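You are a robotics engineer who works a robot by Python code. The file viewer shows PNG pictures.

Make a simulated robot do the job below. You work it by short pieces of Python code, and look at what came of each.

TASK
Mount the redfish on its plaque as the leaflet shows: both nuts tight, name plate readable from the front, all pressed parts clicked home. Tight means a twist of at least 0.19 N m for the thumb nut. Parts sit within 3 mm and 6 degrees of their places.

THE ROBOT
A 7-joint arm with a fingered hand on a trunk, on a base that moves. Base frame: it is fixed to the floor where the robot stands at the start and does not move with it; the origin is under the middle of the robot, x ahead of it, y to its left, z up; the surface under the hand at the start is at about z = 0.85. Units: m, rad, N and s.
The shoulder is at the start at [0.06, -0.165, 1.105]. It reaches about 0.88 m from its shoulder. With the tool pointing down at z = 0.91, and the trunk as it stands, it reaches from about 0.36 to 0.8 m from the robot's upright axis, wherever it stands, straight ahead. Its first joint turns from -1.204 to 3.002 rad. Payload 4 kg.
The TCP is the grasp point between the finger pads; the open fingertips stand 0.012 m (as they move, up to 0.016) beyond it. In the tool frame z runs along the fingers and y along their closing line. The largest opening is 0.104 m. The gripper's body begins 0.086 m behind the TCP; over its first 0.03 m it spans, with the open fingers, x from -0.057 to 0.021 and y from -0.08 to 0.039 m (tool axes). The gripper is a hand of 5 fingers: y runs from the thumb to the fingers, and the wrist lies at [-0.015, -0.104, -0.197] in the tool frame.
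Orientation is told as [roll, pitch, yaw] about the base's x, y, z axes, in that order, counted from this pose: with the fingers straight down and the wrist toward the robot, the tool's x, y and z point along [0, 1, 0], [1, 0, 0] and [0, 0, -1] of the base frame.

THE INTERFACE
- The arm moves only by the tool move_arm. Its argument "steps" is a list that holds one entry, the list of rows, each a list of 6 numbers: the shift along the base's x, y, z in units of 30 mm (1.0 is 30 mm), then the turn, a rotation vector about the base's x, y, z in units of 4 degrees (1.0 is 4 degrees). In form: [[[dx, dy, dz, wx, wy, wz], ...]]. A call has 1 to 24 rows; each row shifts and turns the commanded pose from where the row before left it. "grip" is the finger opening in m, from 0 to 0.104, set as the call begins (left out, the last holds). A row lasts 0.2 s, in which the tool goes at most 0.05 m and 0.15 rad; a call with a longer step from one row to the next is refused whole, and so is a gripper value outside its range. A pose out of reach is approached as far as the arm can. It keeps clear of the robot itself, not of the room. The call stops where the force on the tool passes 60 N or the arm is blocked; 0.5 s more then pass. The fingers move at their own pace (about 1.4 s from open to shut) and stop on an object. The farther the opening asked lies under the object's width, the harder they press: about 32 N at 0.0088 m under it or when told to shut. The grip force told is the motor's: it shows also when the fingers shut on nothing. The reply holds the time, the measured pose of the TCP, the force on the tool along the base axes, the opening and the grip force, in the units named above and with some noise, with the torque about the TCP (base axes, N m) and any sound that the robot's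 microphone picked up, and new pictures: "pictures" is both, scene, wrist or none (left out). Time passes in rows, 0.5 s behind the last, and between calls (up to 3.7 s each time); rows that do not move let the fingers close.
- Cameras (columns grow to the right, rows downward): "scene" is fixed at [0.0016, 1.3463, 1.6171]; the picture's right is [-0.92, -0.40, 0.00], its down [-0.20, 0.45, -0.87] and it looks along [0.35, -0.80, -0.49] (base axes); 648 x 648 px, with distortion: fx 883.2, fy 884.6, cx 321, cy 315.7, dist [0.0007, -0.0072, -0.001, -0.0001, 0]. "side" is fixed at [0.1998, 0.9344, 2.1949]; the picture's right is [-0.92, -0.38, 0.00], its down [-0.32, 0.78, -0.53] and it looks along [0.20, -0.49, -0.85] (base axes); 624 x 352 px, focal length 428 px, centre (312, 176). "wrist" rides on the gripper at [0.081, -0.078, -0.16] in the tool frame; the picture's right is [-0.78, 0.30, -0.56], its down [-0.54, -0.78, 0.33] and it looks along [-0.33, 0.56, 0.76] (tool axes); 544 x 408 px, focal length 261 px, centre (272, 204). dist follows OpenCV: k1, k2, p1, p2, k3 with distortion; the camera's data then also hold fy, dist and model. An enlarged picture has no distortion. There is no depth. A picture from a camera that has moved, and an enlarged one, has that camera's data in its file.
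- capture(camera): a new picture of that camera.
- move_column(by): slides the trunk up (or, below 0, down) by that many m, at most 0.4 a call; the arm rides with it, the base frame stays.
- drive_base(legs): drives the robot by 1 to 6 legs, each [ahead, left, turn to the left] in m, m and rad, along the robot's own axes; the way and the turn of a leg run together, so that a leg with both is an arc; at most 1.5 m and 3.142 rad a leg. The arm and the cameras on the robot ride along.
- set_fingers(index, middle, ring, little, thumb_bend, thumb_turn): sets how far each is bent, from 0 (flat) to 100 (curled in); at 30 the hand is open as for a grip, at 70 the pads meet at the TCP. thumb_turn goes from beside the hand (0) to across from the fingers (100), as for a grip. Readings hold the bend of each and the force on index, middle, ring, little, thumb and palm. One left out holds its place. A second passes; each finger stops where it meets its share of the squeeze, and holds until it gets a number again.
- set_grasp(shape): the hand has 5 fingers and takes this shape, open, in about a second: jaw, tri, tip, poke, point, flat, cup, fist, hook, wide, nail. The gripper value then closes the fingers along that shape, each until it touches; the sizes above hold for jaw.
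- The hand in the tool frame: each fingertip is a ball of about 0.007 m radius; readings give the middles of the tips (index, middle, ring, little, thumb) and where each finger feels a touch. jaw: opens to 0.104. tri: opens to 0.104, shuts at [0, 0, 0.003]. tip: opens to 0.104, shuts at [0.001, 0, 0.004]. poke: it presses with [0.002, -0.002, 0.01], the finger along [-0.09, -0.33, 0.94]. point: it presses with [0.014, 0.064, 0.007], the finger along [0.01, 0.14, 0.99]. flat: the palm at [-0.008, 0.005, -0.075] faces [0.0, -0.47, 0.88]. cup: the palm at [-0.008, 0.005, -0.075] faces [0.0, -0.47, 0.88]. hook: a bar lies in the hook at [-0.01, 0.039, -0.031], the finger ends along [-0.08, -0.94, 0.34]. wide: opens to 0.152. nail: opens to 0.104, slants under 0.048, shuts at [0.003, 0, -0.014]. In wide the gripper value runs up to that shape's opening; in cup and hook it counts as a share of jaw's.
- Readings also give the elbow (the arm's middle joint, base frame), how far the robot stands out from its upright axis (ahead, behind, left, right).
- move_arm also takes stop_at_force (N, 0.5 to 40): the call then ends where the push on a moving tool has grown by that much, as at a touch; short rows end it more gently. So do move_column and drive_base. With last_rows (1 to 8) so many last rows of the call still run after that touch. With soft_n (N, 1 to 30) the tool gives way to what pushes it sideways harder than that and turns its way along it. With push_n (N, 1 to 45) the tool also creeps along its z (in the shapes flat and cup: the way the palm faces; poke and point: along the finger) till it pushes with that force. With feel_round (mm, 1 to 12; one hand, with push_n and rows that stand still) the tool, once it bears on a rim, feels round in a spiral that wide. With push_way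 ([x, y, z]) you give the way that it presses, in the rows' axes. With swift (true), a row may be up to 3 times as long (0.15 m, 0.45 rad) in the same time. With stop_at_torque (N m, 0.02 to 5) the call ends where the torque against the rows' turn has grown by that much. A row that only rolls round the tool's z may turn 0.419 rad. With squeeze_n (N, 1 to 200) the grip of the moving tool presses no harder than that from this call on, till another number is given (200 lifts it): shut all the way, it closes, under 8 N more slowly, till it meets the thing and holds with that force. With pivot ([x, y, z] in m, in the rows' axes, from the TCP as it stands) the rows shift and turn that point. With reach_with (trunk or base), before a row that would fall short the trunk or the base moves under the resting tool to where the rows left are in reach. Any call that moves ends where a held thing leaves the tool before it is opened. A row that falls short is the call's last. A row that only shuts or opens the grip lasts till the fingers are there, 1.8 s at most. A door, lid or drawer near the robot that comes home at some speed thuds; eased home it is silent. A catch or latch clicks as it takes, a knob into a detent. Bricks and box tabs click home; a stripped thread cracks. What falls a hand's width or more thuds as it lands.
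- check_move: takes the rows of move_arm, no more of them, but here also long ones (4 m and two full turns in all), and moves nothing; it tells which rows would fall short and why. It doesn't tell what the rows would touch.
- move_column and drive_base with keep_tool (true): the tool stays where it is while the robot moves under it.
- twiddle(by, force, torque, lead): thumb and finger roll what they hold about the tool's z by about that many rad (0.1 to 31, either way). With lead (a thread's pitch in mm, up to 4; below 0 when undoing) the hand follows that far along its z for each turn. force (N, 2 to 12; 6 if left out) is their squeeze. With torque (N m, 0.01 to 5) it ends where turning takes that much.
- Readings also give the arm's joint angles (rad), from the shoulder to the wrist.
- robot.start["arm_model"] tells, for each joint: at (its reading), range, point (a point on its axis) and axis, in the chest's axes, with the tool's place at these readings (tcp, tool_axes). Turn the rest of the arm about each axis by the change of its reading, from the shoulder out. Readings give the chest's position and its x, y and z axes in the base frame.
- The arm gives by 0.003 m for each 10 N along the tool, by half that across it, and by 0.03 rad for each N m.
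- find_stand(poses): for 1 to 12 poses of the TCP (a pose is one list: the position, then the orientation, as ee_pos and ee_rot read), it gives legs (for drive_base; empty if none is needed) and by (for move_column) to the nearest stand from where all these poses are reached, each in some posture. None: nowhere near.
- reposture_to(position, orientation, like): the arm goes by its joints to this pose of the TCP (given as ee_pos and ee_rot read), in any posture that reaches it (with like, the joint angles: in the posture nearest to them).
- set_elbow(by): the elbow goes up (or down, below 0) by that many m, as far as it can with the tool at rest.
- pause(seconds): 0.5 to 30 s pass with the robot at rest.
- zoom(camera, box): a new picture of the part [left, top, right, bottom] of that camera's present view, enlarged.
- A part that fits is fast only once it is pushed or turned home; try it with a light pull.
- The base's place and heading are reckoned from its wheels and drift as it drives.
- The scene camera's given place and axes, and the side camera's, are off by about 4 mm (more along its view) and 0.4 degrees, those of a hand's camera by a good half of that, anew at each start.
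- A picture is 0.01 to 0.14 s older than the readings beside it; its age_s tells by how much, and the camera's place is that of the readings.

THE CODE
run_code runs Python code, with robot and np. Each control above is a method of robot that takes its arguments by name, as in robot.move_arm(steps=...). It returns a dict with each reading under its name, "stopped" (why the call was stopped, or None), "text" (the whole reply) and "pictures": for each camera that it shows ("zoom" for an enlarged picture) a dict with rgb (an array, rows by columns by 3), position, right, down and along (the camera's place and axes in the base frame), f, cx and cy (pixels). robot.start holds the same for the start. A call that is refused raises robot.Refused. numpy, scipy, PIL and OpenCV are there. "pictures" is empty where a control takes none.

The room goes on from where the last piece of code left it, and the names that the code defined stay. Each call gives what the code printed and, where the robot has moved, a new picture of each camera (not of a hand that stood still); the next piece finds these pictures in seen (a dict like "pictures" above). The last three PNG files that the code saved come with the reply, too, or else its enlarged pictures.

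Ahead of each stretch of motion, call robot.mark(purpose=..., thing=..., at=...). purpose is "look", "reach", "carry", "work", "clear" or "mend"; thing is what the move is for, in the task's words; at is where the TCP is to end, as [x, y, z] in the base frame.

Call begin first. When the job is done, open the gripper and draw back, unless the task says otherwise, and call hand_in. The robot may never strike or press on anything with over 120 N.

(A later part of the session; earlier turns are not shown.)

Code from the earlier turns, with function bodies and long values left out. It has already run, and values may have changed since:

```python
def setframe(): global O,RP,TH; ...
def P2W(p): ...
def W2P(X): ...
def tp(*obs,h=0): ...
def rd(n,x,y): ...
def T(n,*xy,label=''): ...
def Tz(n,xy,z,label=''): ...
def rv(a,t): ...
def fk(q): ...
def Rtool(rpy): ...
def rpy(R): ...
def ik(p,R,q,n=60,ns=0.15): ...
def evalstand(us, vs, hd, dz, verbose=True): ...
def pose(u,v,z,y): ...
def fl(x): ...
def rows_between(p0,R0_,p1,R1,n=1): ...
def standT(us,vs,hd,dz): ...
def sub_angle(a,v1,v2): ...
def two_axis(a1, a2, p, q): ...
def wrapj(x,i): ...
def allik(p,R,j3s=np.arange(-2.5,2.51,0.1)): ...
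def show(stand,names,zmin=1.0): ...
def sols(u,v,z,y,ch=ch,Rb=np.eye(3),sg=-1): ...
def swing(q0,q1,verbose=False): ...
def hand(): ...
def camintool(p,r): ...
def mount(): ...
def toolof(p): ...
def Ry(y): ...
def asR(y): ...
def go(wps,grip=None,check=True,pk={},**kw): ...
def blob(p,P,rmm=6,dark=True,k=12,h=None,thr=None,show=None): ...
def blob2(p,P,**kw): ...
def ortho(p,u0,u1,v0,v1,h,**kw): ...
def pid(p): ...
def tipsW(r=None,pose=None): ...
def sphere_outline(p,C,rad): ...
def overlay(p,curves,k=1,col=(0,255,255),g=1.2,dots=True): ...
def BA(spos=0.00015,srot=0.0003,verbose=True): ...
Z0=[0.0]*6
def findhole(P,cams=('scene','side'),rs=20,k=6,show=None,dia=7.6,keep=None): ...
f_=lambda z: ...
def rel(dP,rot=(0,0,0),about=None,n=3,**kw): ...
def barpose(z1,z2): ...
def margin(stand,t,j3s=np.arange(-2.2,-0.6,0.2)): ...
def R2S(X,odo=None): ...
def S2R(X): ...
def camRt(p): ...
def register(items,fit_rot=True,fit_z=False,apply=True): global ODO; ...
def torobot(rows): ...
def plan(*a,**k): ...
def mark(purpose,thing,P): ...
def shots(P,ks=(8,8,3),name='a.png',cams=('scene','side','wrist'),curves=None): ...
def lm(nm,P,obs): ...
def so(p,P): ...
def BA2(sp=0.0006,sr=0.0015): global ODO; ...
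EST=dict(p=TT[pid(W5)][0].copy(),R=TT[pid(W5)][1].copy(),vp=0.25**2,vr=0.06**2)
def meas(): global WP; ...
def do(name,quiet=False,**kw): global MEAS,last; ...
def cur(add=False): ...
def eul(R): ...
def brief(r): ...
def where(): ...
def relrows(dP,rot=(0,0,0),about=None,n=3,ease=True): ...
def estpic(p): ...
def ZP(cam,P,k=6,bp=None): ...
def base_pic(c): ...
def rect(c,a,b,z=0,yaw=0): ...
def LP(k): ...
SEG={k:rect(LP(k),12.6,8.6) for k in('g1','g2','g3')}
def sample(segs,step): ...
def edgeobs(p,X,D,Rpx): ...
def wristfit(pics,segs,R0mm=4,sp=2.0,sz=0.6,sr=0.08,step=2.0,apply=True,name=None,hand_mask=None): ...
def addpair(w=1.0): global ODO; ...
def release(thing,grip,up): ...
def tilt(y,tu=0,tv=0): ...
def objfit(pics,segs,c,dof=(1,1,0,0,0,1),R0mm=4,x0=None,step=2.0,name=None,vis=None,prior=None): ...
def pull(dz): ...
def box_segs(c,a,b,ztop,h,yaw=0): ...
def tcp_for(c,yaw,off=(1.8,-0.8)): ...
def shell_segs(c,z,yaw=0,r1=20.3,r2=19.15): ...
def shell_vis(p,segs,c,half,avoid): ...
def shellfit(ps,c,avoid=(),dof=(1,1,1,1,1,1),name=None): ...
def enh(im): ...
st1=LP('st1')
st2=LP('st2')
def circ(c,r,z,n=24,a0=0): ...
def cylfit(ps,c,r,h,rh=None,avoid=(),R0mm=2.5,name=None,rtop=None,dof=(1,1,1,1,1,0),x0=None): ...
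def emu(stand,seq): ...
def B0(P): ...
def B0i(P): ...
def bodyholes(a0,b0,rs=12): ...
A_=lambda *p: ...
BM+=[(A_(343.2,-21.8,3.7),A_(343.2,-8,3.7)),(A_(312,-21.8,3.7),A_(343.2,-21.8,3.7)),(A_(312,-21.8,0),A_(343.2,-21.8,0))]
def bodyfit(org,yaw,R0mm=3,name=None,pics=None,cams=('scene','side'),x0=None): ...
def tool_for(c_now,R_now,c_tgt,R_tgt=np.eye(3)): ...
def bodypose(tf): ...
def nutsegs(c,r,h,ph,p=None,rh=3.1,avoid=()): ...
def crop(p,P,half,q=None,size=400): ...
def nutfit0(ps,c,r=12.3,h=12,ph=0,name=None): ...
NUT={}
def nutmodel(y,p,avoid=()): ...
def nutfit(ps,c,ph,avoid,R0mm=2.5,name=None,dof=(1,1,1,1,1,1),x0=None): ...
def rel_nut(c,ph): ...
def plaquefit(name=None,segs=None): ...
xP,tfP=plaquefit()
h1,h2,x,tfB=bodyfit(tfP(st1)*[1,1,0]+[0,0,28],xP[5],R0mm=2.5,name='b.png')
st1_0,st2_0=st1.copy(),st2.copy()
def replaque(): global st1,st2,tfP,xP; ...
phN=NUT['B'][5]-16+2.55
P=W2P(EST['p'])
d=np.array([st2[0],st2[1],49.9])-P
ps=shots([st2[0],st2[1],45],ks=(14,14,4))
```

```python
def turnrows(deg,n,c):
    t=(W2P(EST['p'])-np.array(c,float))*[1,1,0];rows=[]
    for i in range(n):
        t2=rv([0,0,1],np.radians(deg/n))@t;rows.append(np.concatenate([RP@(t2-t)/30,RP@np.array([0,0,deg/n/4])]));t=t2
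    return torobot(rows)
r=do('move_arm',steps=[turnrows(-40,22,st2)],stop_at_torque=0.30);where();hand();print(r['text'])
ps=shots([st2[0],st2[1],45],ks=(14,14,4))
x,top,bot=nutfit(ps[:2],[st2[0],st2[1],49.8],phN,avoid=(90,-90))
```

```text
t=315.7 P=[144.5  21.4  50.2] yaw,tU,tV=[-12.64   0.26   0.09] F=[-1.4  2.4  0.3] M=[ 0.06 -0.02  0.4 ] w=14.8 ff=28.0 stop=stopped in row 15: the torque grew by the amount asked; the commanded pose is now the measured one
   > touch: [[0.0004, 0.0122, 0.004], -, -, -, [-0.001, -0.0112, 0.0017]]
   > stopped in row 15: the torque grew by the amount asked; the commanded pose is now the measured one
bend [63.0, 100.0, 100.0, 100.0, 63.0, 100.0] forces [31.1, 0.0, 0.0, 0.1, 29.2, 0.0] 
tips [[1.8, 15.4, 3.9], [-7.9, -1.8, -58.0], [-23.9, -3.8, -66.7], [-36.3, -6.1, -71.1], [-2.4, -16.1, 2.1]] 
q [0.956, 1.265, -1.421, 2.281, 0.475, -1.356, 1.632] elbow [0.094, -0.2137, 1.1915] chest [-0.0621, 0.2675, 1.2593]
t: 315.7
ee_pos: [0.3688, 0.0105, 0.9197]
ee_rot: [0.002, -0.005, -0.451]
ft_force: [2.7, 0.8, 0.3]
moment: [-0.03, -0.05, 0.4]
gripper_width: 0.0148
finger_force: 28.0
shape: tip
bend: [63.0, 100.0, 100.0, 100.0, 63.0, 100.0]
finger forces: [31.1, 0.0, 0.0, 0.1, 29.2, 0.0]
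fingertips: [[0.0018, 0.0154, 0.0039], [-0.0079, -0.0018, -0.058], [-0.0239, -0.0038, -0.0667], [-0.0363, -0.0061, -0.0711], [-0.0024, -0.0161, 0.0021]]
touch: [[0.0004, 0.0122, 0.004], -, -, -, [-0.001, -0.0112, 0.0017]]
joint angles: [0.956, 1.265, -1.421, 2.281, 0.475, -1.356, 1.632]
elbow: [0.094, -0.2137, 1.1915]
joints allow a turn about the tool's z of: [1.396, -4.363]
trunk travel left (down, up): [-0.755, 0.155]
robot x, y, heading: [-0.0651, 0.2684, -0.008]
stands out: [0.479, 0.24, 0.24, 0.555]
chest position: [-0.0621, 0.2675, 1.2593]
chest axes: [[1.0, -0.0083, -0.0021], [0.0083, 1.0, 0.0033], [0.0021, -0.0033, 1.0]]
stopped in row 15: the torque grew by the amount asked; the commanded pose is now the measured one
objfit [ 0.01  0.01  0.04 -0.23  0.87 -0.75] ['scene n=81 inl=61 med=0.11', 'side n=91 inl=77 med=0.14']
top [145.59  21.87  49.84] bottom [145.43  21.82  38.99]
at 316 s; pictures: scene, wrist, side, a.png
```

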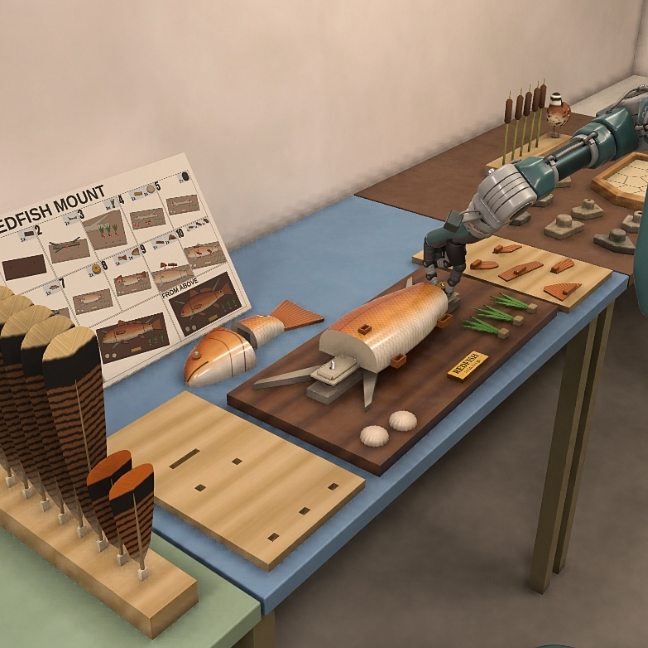

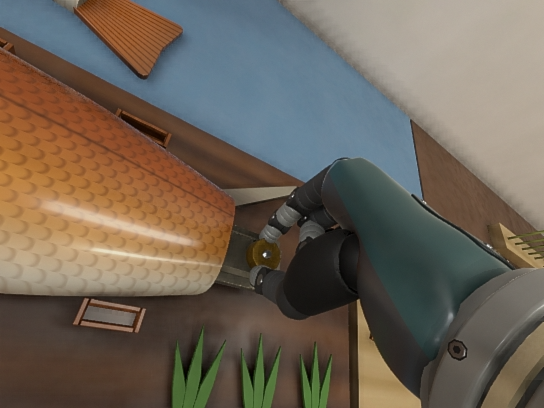

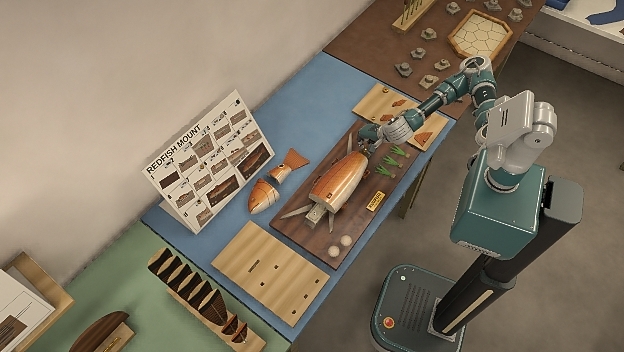

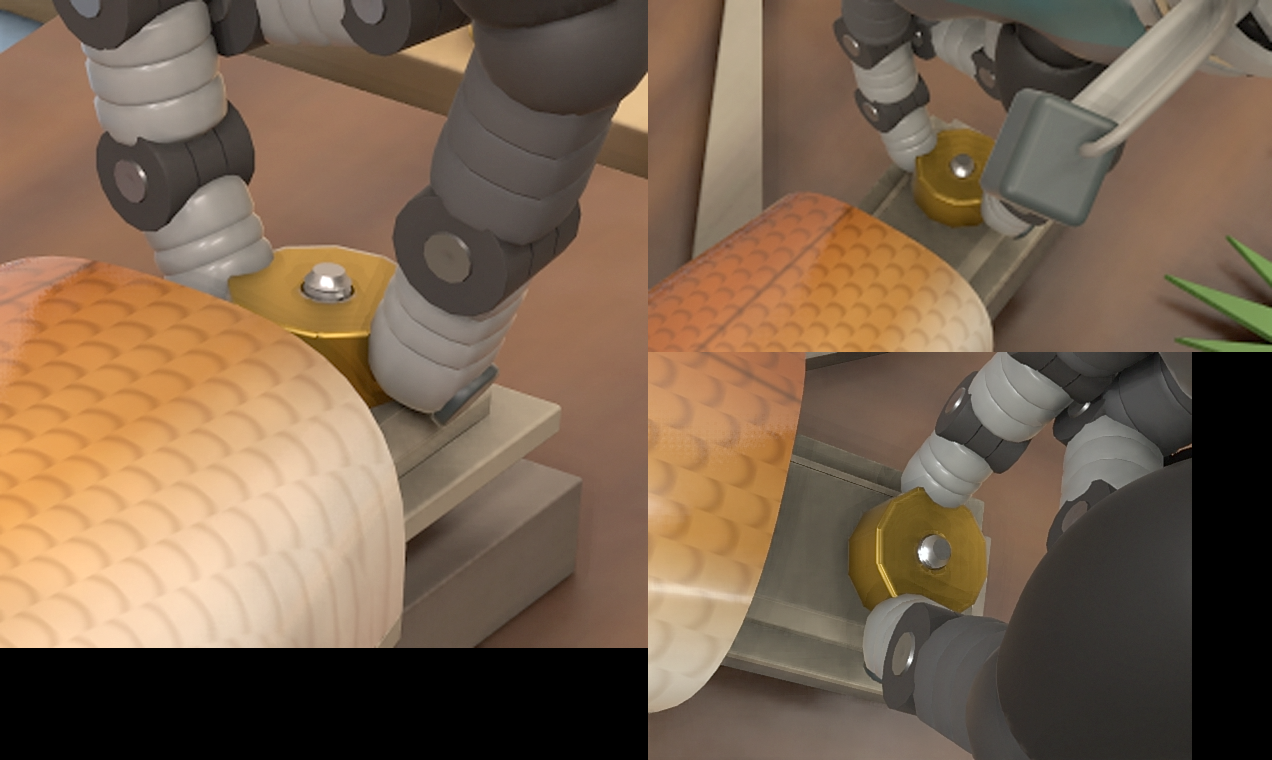

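```python
release('thumb nut',0.038,35)
yawA=41.0;P=W2P(EST['p']);t=tcp_for(NUT['A'],yawA,off=(0.2,0.0));ya=eul(EST['R'])[0]
mark('reach','thumb nut',[t[0],t[1],7.1])
r=go([(P[0],P[1],88,ya),(t[0]-25,t[1]-8,70,yawA),(t[0],t[1],45,yawA),(t[0],t[1],24,yawA)],pk=dict(rad=[22,25,10]));hand()
PW=[ZP('wrist',P,k=k) for P,k in(([487,131,0],4),([330,170,0],3),([290,0,0],2),([500,180,0],3))]
x=wristfit(PW,[SEG['plaque'][2],SEG['plaque'][3]]+SEG['trayR'][:2]+nutmodel(NUT['A'],PW[0]),R0mm=4,step=1.0,name='a.png');addpair()
```

```text
t=317.2 P=[144.2  21.5  50.2] yaw,tU,tV=[-12.85   0.14   0.05] F=[ 0.3 -0.3 -0.5] M=[ 0.03 -0.04  0.01] w=40.4 ff=0.2 stop=None
   > mean force: [0.78, 0.05, -0.35]
14 rows
t=321.0 P=[486.  131.   24.7] yaw,tU,tV=[41.11 -0.1   0.24] F=[ 0.2 -1.   0. ] M=[0.01 0.   0.01] w=40.3 ff=0.0 stop=None
bend [55.0, 93.0, 95.0, 96.0, 54.0, 100.0] forces [0.0, 0.0, 0.0, 0.0, 0.0, 0.0] 
tips [[0.3, 27.1, 3.4], [-9.1, -3.7, -46.9], [-24.9, -6.8, -56.2], [-36.0, -8.3, -62.1], [-0.4, -27.0, 3.2]] 
q [0.986, 1.34, -1.396, 0.803, 2.452, -0.983, -1.412] elbow [0.0707, -0.2206, 1.2069] chest [-0.0636, 0.2655, 1.2592]
wristfit d= [-0.13  1.17  0.52  0.07 -0.05  0.1 ] n=371 inl=359 med=0.06 mm
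tool [485.84 132.18  25.23] [41.2  -0.04  0.18]
odo turn -0.228 dz 0.04 res [[-0.1, 0.3, -0.0], [0.4, 0.8, 0.0], [-0.3, -1.0, -0.2]]
at 321 s; pictures: scene, wrist, side, a.png
```

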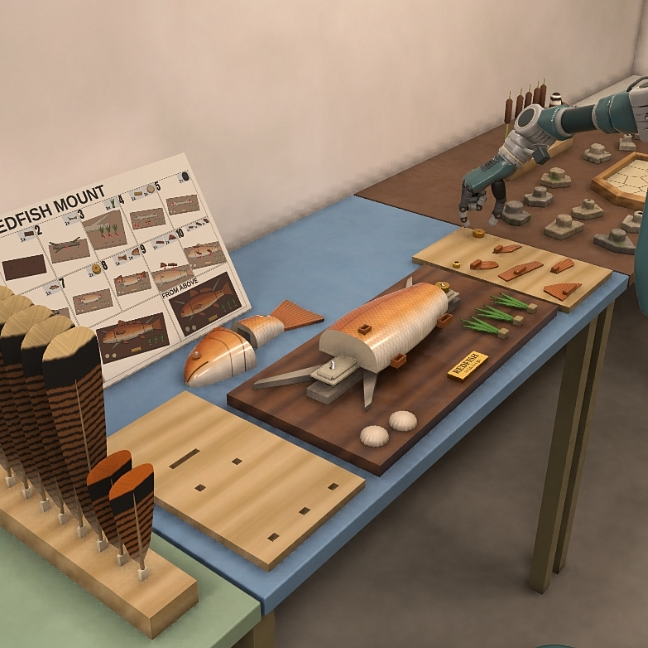

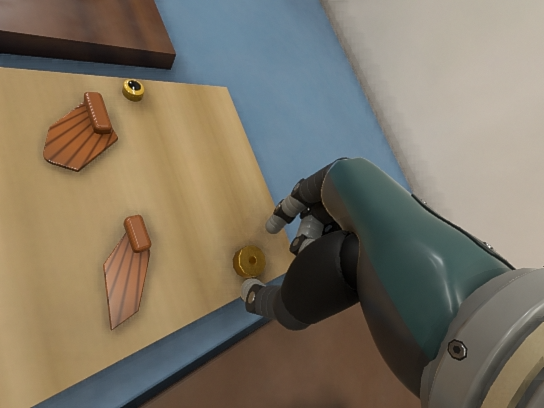

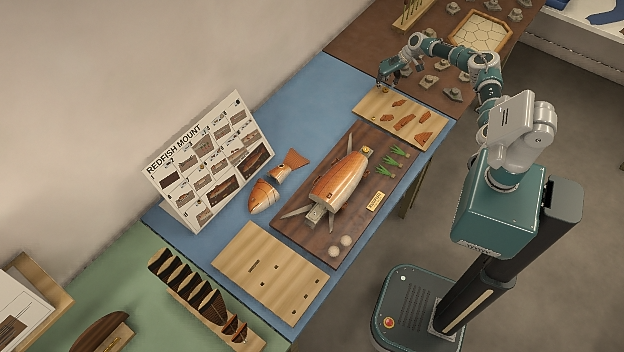

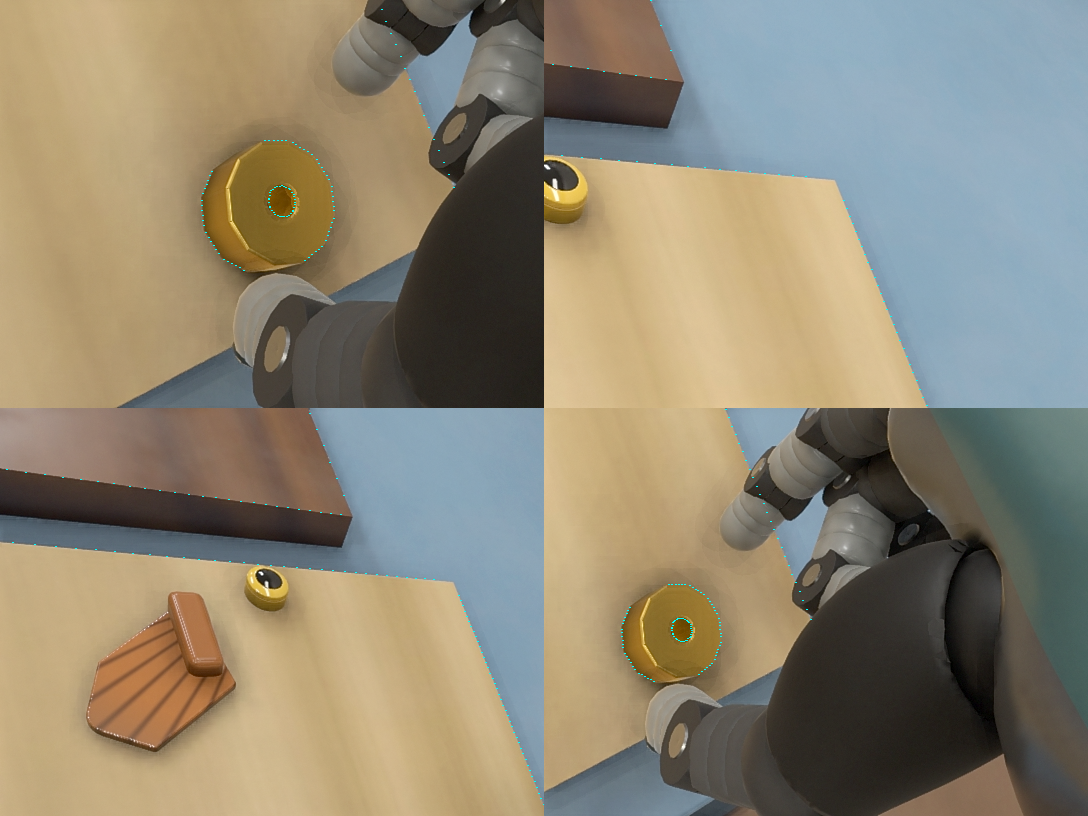

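```python
PW2=[ZP('wrist',P,k=k) for P,k in(([350,50,0],4),([445,50,0],3.5),([325,92,0],6))]
P=W2P(EST['p']);d=np.array([t[0],t[1],7.0])-P;print(d)
r=do('move_arm',steps=[relrows(d,n=4)]);where()
p=ZP('wrist',[487,131,0],k=4);pw=[p,ZP('wrist',[330,170,0],k=3),ZP('wrist',[290,60,0],k=2)]
x=wristfit(pw,[SEG['plaque'][2],SEG['plaque'][3]]+SEG['trayR'][:2]+nutmodel(NUT['A'],p),R0mm=3,step=1.0)
o=EST['R'].T@(P2W(NUT['A'][:3])-EST['p'])*1000;print('nut in tool',o)
if r['ft_force'][2]<4 and abs(o[0])<2.2:
    r=do('move_arm',steps=[[Z0]],grip=0.0,squeeze_n=12);hand()
ps=shots([487,131.7,4],ks=(12,12,3))
x,top,bot=nutfit(ps[:2],NUT['A'][:3],NUT['A'][5],avoid=(131,-49))
```

```text
[  1.3845  -0.3479 -18.2262]
t=322.1 P=[487.5 131.9   7.1] yaw,tU,tV=[41.17 -0.1   0.24] F=[0.7 0.3 0.8] M=[0.   0.   0.02] w=40.3 ff=0.0 stop=None
wristfit d= [ 0.54 -0.23  0.24  0.06 -0.04  0.05] n=241 inl=233 med=0.07 mm
tool [488.03 131.62   7.33] [41.22 -0.04  0.2 ]
nut in tool [0.6644 0.6825 2.161 ]
t=323.6 P=[488.1 131.7   7.3] yaw,tU,tV=[41.21 -0.07  0.22] F=[0.6 0.  0.5] M=[-0.01  0.01 -0.02] w=20.2 ff=12.0 stop=None
   > mean force: [-0.13, 0.0, 0.19]
   > touch: [[-0.0002, 0.0112, 0.0046], -, -, -, [0.0008, -0.0118, 0.003]]
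bend [63.0, 95.0, 97.0, 98.0, 62.0, 100.0] forces [8.7, 0.0, 0.1, 0.1, 8.6, 0.1] 
tips [[0.1, 16.0, 4.2], [-7.9, -3.7, -50.1], [-25.1, -6.9, -58.3], [-36.0, -8.6, -63.7], [0.2, -17.0, 2.8]] 
q [0.944, 1.297, -1.382, 0.733, 2.487, -0.986, -1.464] elbow [0.0831, -0.2176, 1.1947] chest [-0.0635, 0.2653, 1.2592]
objfit [ 0.67 -0.71  0.07  0.91  0.04 -2.77] ['scene n=117 inl=108 med=0.06', 'side n=116 inl=115 med=0.09']
top [487.74 130.99   5.24] bottom [487.74 131.16  -5.61]
at 324 s; pictures: scene, wrist, side, a.png
```

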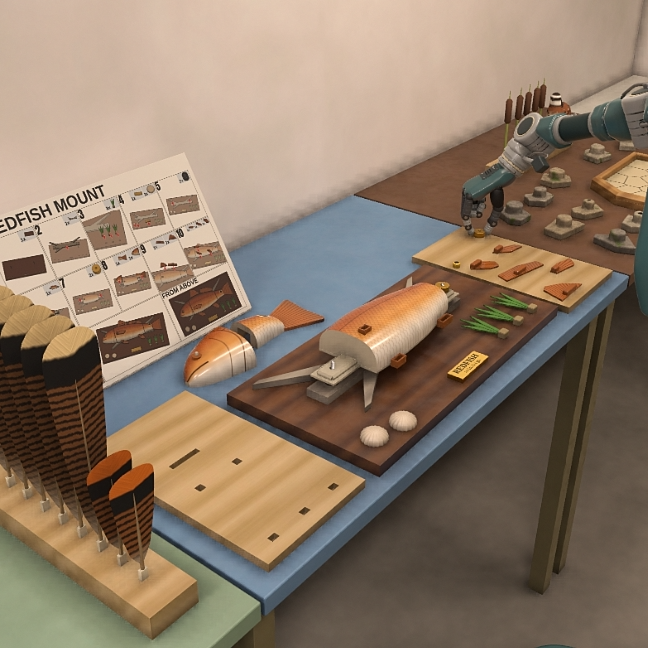

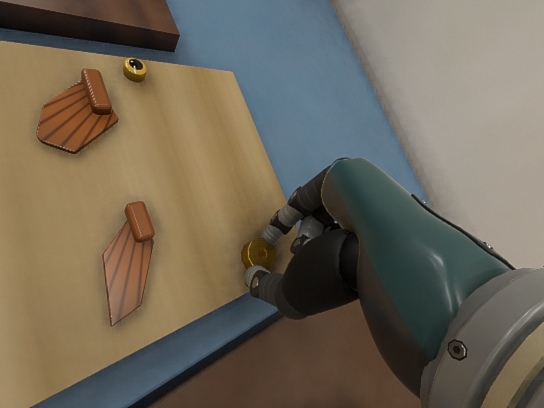

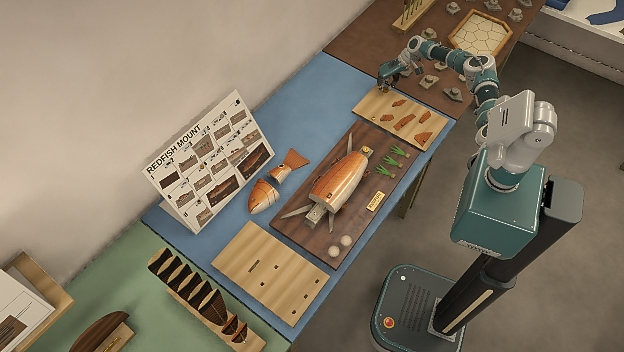

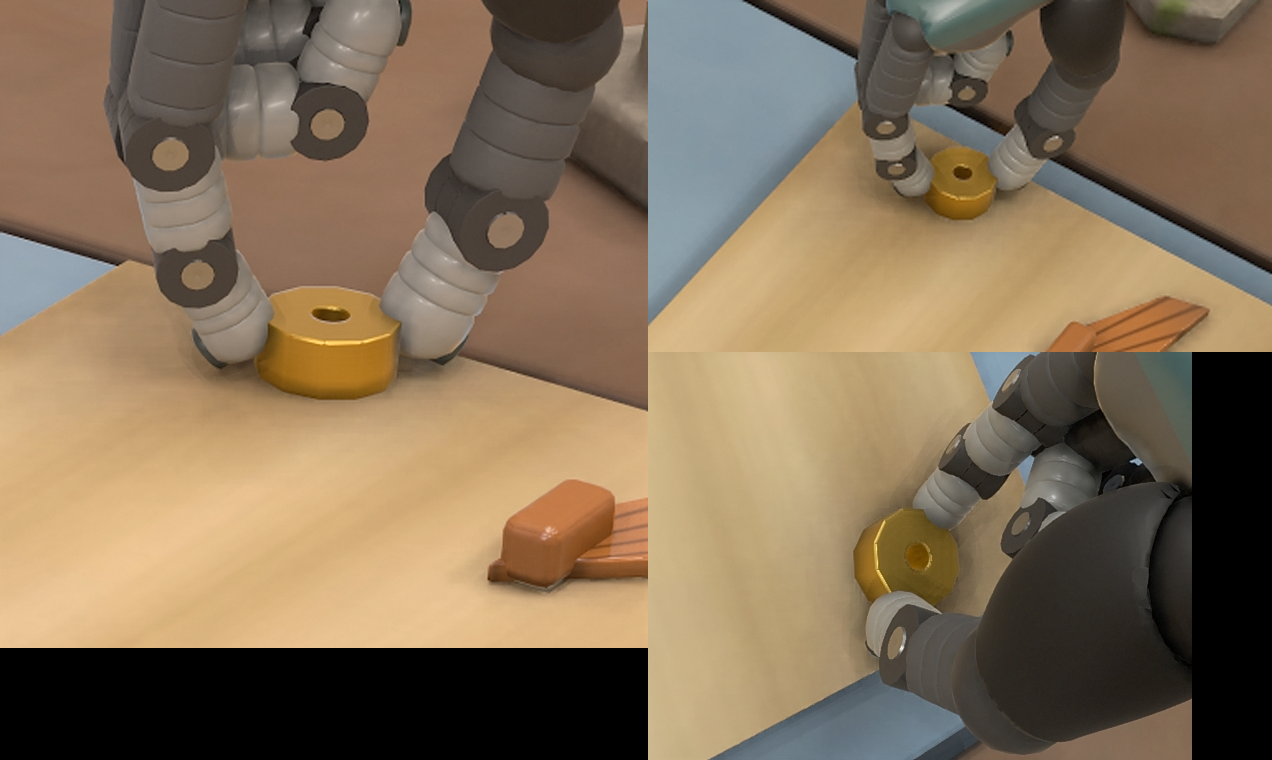

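```python
P=W2P(EST['p']);offN=top-P;print('nut top - tcp',offN);phA=NUT['A'][5]-2.8
tgt=st1+[0,0,7+10.85]-offN
mark('carry','thumb nut',[st1[0],st1[1],56])
r=go([(P[0]-4,P[1],75,yawA),(150,85,118,yawA),(tgt[0],tgt[1],122,yawA),(tgt[0],tgt[1],tgt[2],yawA)],pk=dict(rad=[45,80,32]));hand()
c=W2P(EST['p'])+offN
ps=[ZP(cm,c-[0,0,8],k=k) for cm,k in (('scene',12),('side',12))]
x,top,bot=nutfit(ps,c,phA,avoid=(131,-49),name='b.png');print('off',bot-st1)
```

```text
nut top - tcp [-0.3285 -0.7338 -2.0715]
22 rows
t=329.1 P=[-175.8   22.8   71.8] yaw,tU,tV=[40.67  0.19 -0.17] F=[-0.2 -0.3 -0.3] M=[0. 0. 0.] w=20.2 ff=11.5 stop=None
   > touch: [[0.0005, 0.0114, 0.0035], -, -, -, [0.0002, -0.0116, 0.0026]]
bend [63.0, 100.0, 100.0, 100.0, 62.0, 100.0] forces [10.0, 0.0, 0.1, 0.0, 10.1, 0.1] 
tips [[-0.3, 14.7, 4.5], [-8.2, -2.8, -59.7], [-25.2, -4.0, -66.7], [-37.2, -5.9, -71.2], [0.2, -17.0, 2.8]] 
q [1.147, 0.515, -1.457, 1.922, 0.661, -1.213, 0.981] elbow [0.2755, -0.048, 1.1331] chest [-0.0606, 0.2696, 1.2601]
objfit [-0.92 -2.36 -0.11  0.58 -1.64 -0.88] ['scene n=117 inl=99 med=0.08', 'side n=124 inl=89 med=0.11']
top [-177.03   19.72   69.61] bottom [-176.72   19.83   58.77]
off [-0.9216 -1.1657  6.4366]
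at 329 s; pictures: scene, wrist, side, b.png
```

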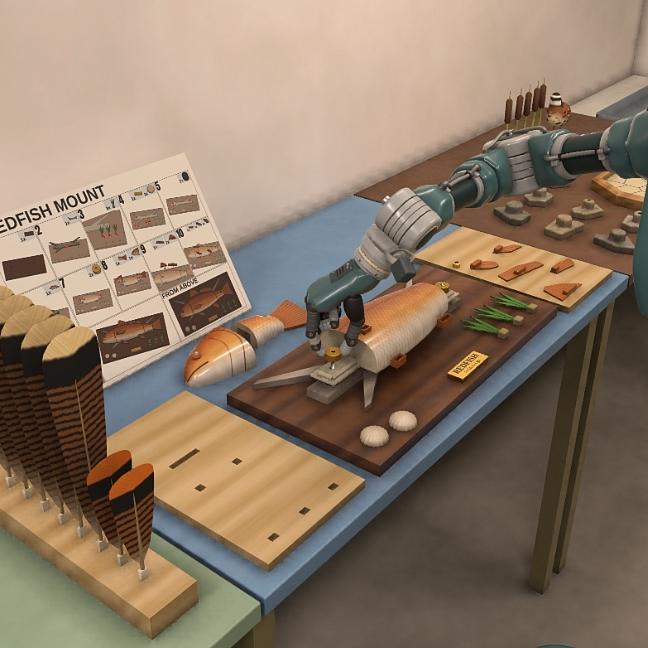

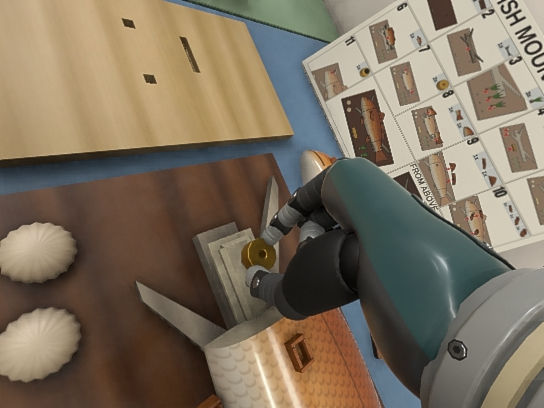

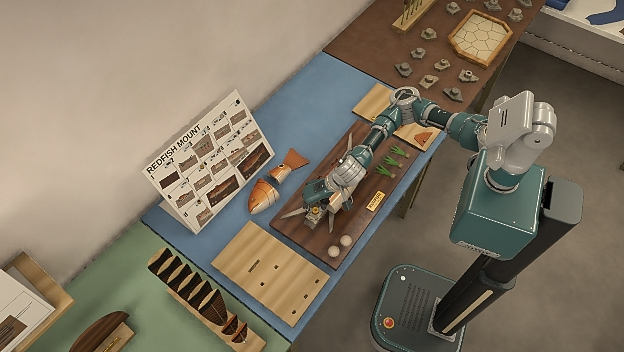

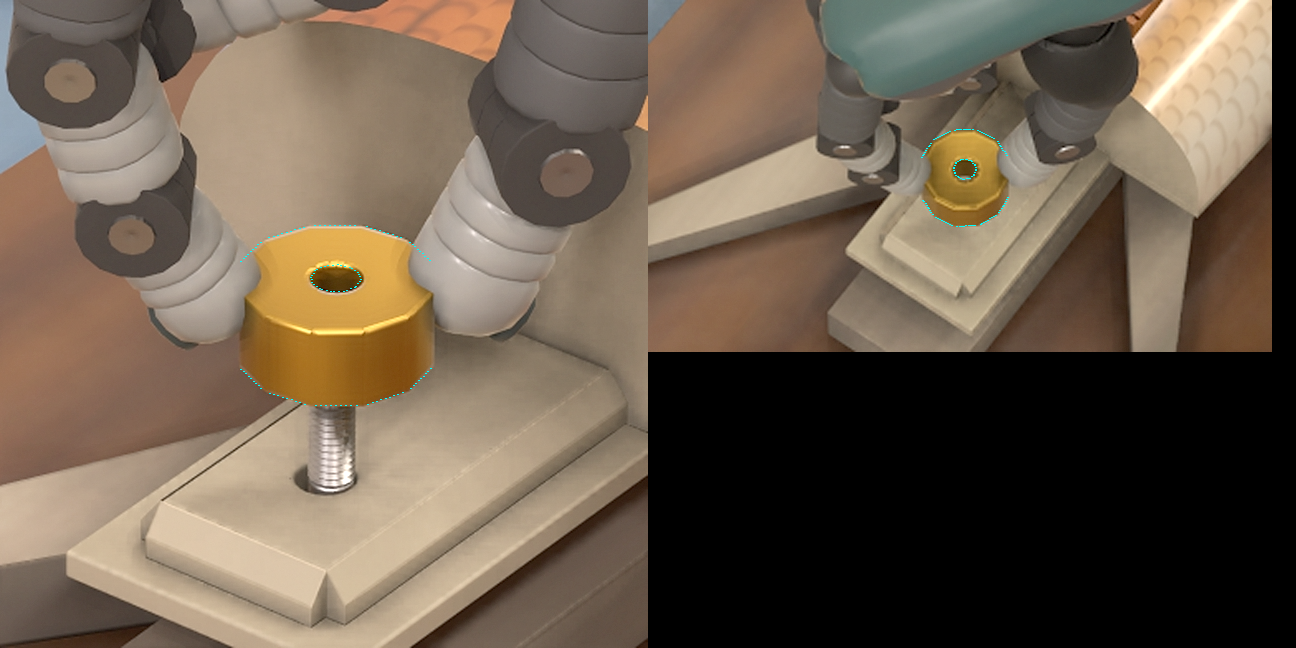

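```python
d=st1+[0,0,0.5]-bot;d[:2]=st1[:2]-(bot[:2]+top[:2])/2;print(d)
r=do('move_arm',steps=[relrows(d,n=2)]);where()
c=top+d
ps=[ZP(cm,c-[0,0,8],k=k) for cm,k in (('scene',12),('side',12))]
x,top,bot=nutfit(ps,c,phA,avoid=(131,-49),name='b.png');print('off',bot-st1,top-st1)
```

```text
[ 1.0769  1.2191 -5.9366]
t=329.8 P=[-174.    23.8   66. ] yaw,tU,tV=[40.6  0.2 -0.2] F=[-0.1  0.8  0.4] M=[-0.02  0.06  0.  ] w=20.2 ff=12.2 stop=None
   > touch: [[0.0, 0.0108, 0.0044], -, -, -, [0.0007, -0.0125, 0.003]]
objfit [ 0.47  0.07 -0.28  0.16 -1.71  0.19] ['scene n=116 inl=103 med=0.07', 'side n=123 inl=93 med=0.12']
top [-175.48   21.01   63.39] bottom [-175.16   21.04   52.55]
off [0.6437 0.0455 0.2165] [ 0.3191  0.0152 11.0616]
at 330 s; pictures: scene, wrist, side, b.png
```

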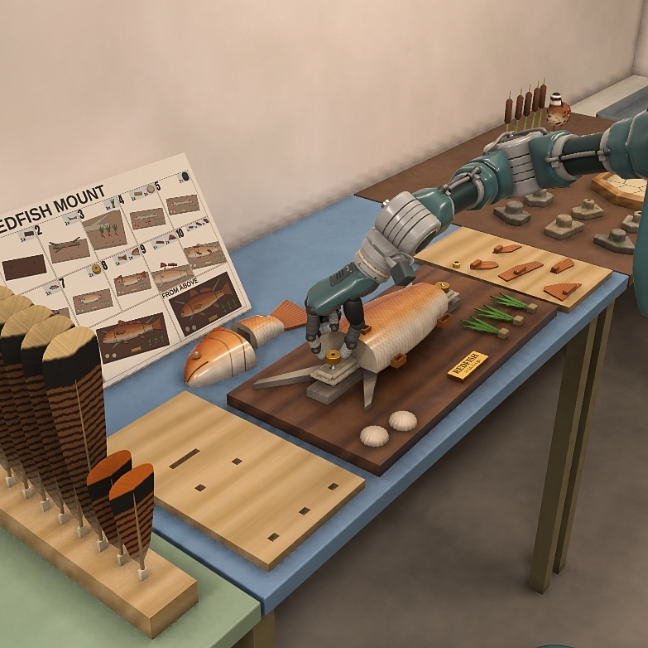

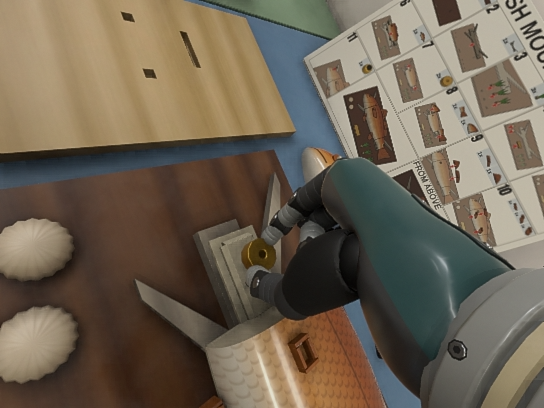

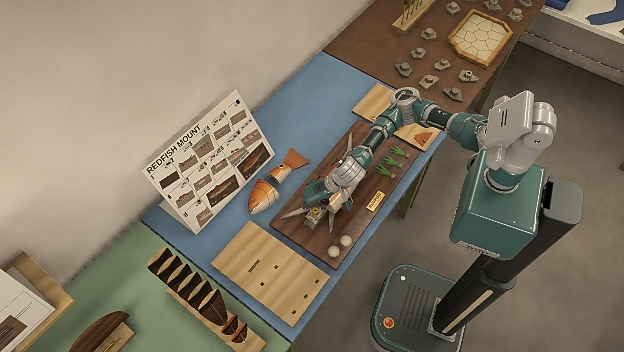

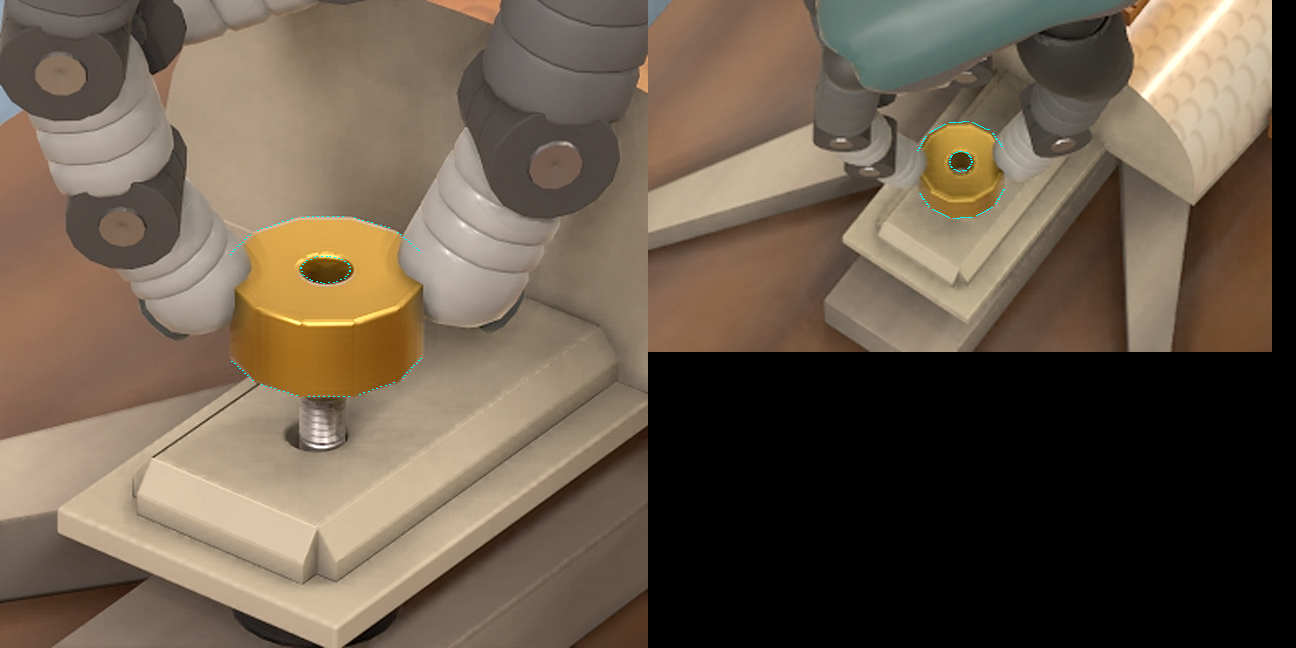

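```python
z0=W2P(EST['p'])[2]
r=do('move_arm',steps=[relrows([-0.35,0,-3.0],n=1)+relrows([0,0,-9.0],n=4,ease=False)],stop_at_force=3.5);where();hand()
c=np.array([st1[0],st1[1],top[2]+W2P(EST['p'])[2]-z0])
ps=[ZP(cm,c-[0,0,8],k=k) for cm,k in (('scene',12),('side',12))]
x,top,bot=nutfit(ps,c,phA,avoid=(131,-49),name='b.png');print('off',bot-st1,top-st1)
```

```text
t=331.1 P=[-175.5   24.5   55.9] yaw,tU,tV=[40.54  0.34 -0.16] F=[1.4 1.7 3.2] M=[-0.05 -0.04 -0.03] w=20.2 ff=12.1 stop=None
   > touch: [[0.0005, 0.0112, 0.0034], -, -, -, [0.0, -0.0124, 0.0025]]
bend [63.0, 100.0, 100.0, 100.0, 62.0, 100.0] forces [11.0, 0.1, 0.0, 0.1, 10.6, 0.1] 
tips [[-0.3, 14.7, 4.5], [-8.2, -2.8, -59.7], [-25.2, -4.0, -66.7], [-37.2, -5.9, -71.2], [0.2, -17.0, 2.8]] 
q [1.117, 0.515, -1.47, 1.902, 0.627, -1.185, 0.979] elbow [0.2683, -0.0473, 1.1302] chest [-0.0608, 0.2693, 1.2602]
objfit [ 0.15  0.05  0.47  0.66 -0.38 -0.47] ['scene n=120 inl=113 med=0.04', 'side n=125 inl=90 med=0.13']
top [-175.65   21.05   53.78] bottom [-175.58   21.17   42.93]
off [ 0.2183  0.1778 -9.4055] [0.1457 0.0534 1.4435]
at 331 s; pictures: scene, wrist, side, b.png
```

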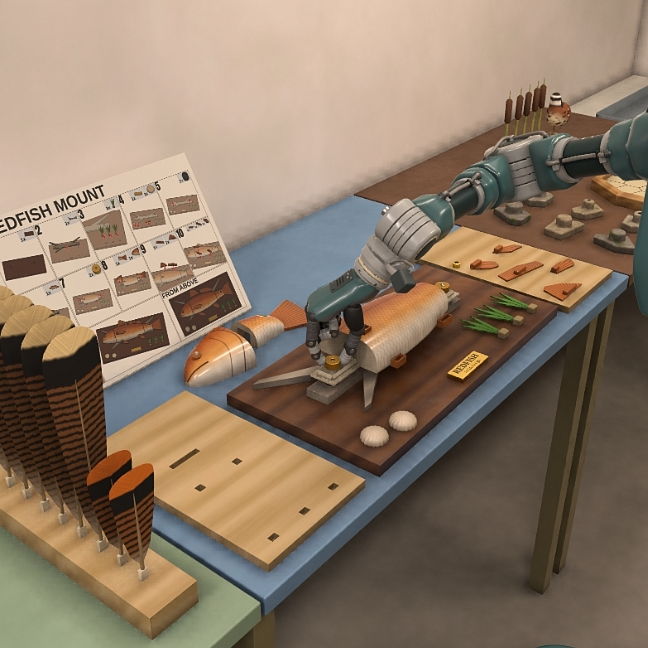

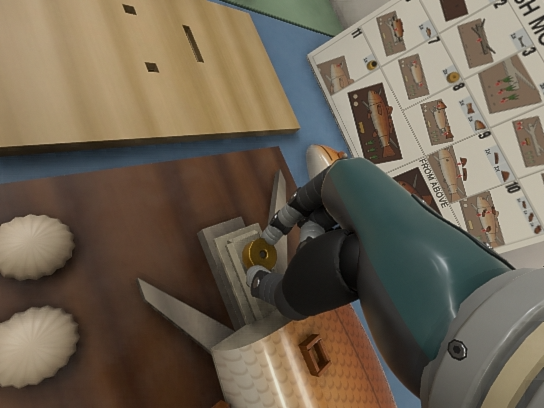

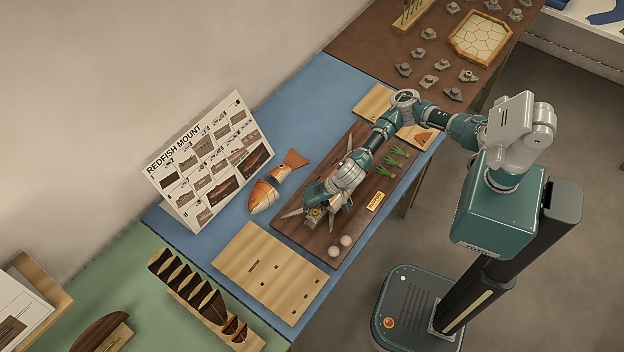

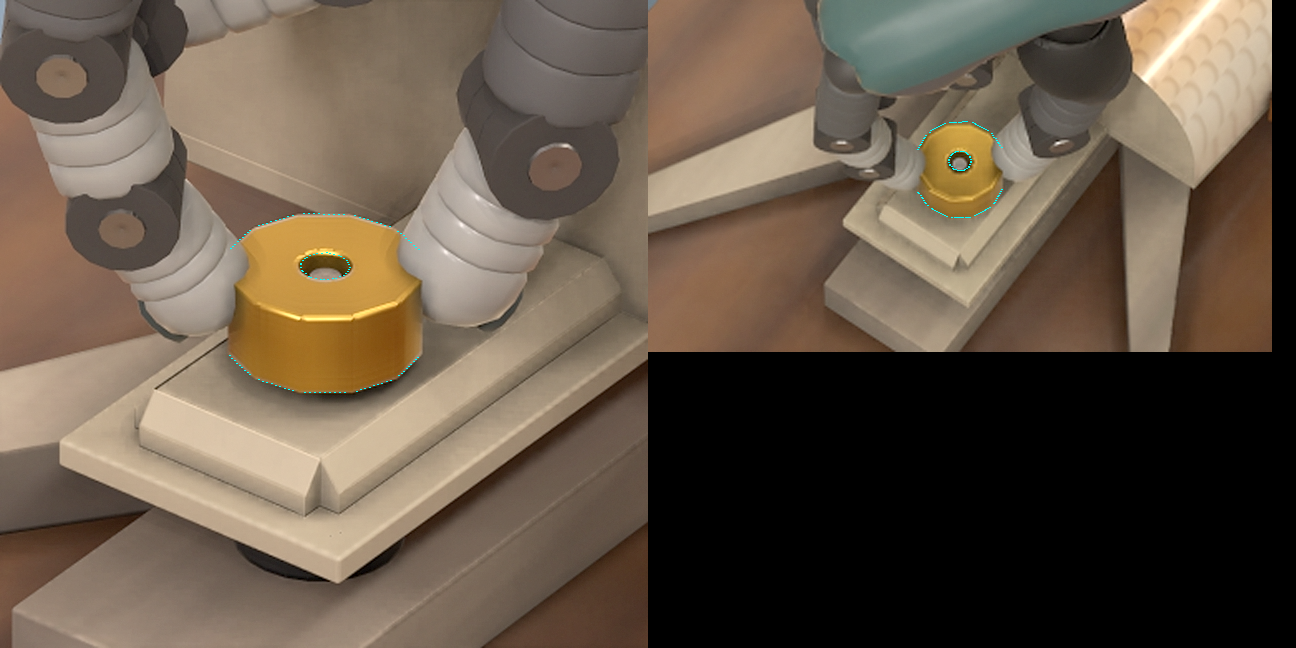

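```python
mark('work','thumb nut',[st1[0],st1[1],51])
r=do('twiddle',by=20,force=6,torque=0.08,lead=1.0);where();print(r['text'].split('\n')[-4:])
c=np.array([st1[0],st1[1],top[2]-3.1])
ps=[ZP(cm,c-[0,0,8],k=k) for cm,k in (('scene',12),('side',12))]
def bestnut(ps,c,avoid,name='b.png'):
    res=[]
    for ph in (0,10,20):
        x,top,bot=nutfit(ps,c,ph,avoid=avoid);res.append((abs(x[5]),ph+x[5]))
    ph=min(res)[1];x,top,bot=nutfit(ps,c,ph,avoid=avoid,name=name);return ph+x[5],top,bot
phA,top,bot=bestnut(ps,c,(131,-49));print('phase',phA,'off',bot-st1)
```

```text
t=388.5 P=[-174.9   23.3   50.9] yaw,tU,tV=[40.57  0.23 -0.22] F=[-0.5 -0.   3.4] M=[-0.06 -0.   -0.02] w=27.9 ff=0.0 stop=None
   > fingers rolled: 20.054
   > strokes: 29
['chest position: [-0.0607, 0.2696, 1.2601]', 'chest axes: [[1.0, -0.0083, -0.0026], [0.0083, 1.0, 0.0017], [0.0026, -0.0017, 1.0]]', 'fingers rolled: 20.054', 'strokes: 29']
objfit [  0.18  -0.05  -0.77   0.38   0.04 -10.84] ['scene n=126 inl=111 med=0.04', 'side n=126 inl=89 med=0.11']
top [-175.62   20.95   49.91] bottom [-175.62   21.02   39.06]
objfit [ 0.26  0.03 -0.85  0.33  0.11  8.57] ['scene n=107 inl=96 med=0.04', 'side n=108 inl=76 med=0.08']
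top [-175.54   21.03   49.83] bottom [-175.57   21.09   38.98]
objfit [ 0.23 -0.07 -0.79  0.48  0.08 -0.76] ['scene n=124 inl=111 med=0.04', 'side n=126 inl=80 med=0.13']
top [-175.57   20.93   49.89] bottom [-175.59   21.02   39.04]
objfit [ 0.23 -0.06 -0.79  0.5   0.07 -0.04] ['scene n=124 inl=110 med=0.04', 'side n=126 inl=77 med=0.13']
top [-175.57   20.93   49.88] bottom [-175.58   21.03   39.03]
phase 19.195876952755324 off [  0.2174   0.0327 -13.2995]
at 388 s; pictures: scene, wrist, side, b.png
```

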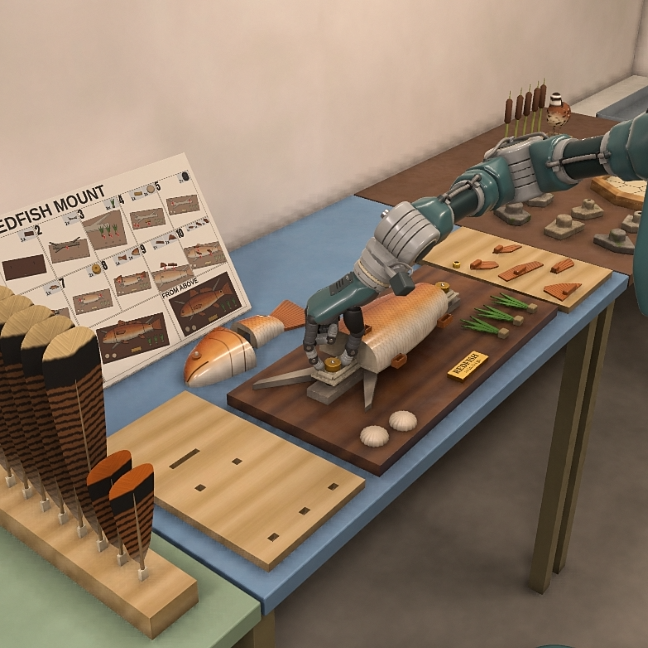

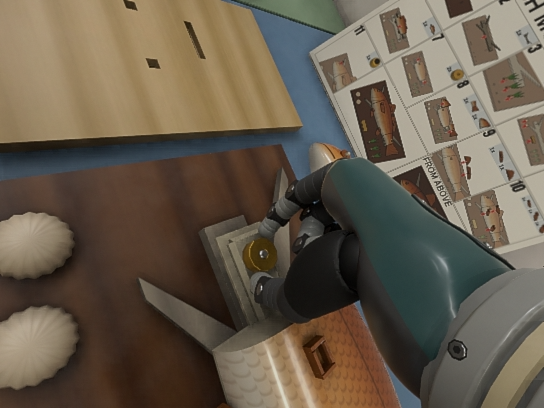

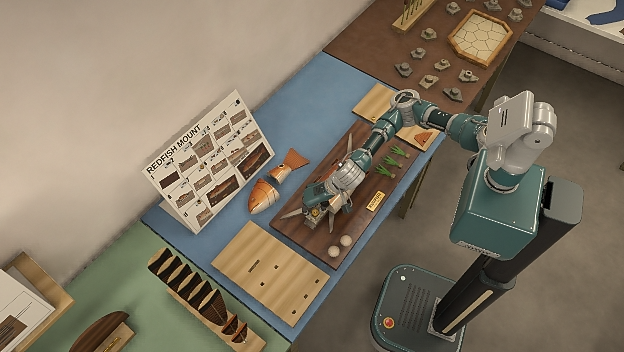

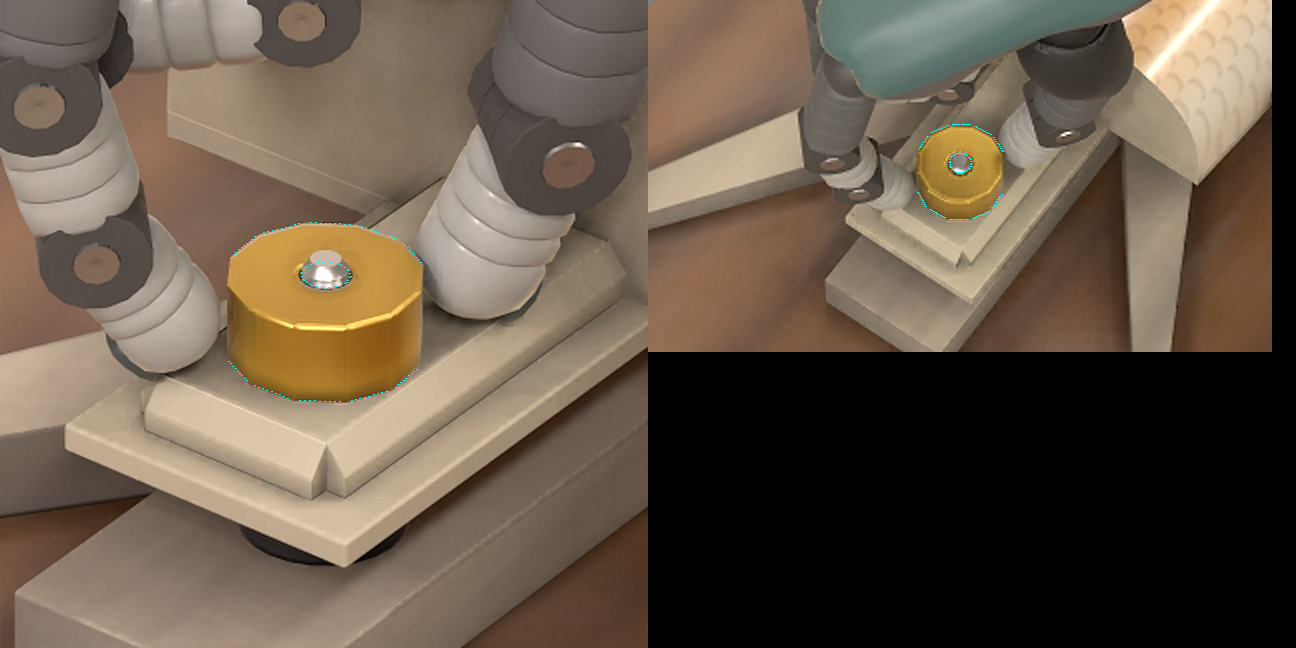

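```python
def rel_nut1(c,ph):
    p=ZP('wrist',np.array(c)-[0,0,4],k=4)
    y=np.array([*c,12.58,10.85,ph,3.12])
    pw=[p,ZP('wrist',[-285,-40,0],k=2),ZP('wrist',[-285,120,0],k=3),ZP('wrist',[-110,-10,70],k=3)]
    segs=nutmodel(y,p)[:-12]+[SEG['plaque'][0]]+[(tfB(a),tfB(b)) for a,b in BM if a[0]<100 and a[2]>50]
    return wristfit(pw,segs,R0mm=3,step=0.8,name='a.png',sz=1.0)
cN=np.array([st1[0]+0.1,st1[1],49.85])
x_=rel_nut1(cN,phA)
P=W2P(EST['p']);d=np.array([cN[0],cN[1],50.4])-P;d[2]+=1.0;print(d)
r=do('move_arm',steps=[relrows(d,rot=(0,0,36-eul(EST['R'])[0]),n=2)],grip=0.032);where();hand()
x_=rel_nut1(cN,phA)
print('nut in tool frame',EST['R'].T@(P2W(cN)-EST['p'])*1000)
```

```text
wristfit d= [-0.03 -1.86  1.12 -0.17 -0.27  0.27] n=261 inl=232 med=0.09 mm
tool [-174.94   21.48   52.  ] [40.84  0.06 -0.48]
[-0.7563 -0.4806 -0.6013]
   (large innovation 3.4 mm)
t=389.2 P=[-174.6   23.5   50. ] yaw,tU,tV=[36.02 -0.06 -0.35] F=[-0.5  0.3  0.8] M=[-0.01  0.02  0.01] w=31.8 ff=0.0 stop=None
bend [57.0, 93.0, 95.0, 96.0, 58.0, 100.0] forces [0.0, 0.0, 0.0, 0.1, 0.1, 0.1] 
tips [[0.1, 22.5, 4.5], [-8.6, -3.8, -47.0], [-25.0, -6.4, -56.6], [-36.7, -7.6, -61.8], [0.3, -23.9, 2.4]] 
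q [1.094, 0.496, -1.463, 1.899, 0.585, -1.241, 1.058] elbow [0.2691, -0.0414, 1.124] chest [-0.0607, 0.2697, 1.2601]
wristfit d= [-0.88 -3.19  1.06 -0.13 -0.22  0.23] n=263 inl=240 med=0.07 mm
tool [-175.45   20.35   51.1 ] [36.25 -0.19 -0.57]
nut in tool frame [-0.1729  0.6835  1.2407]
at 389 s; pictures: scene, wrist, side, a.png
```

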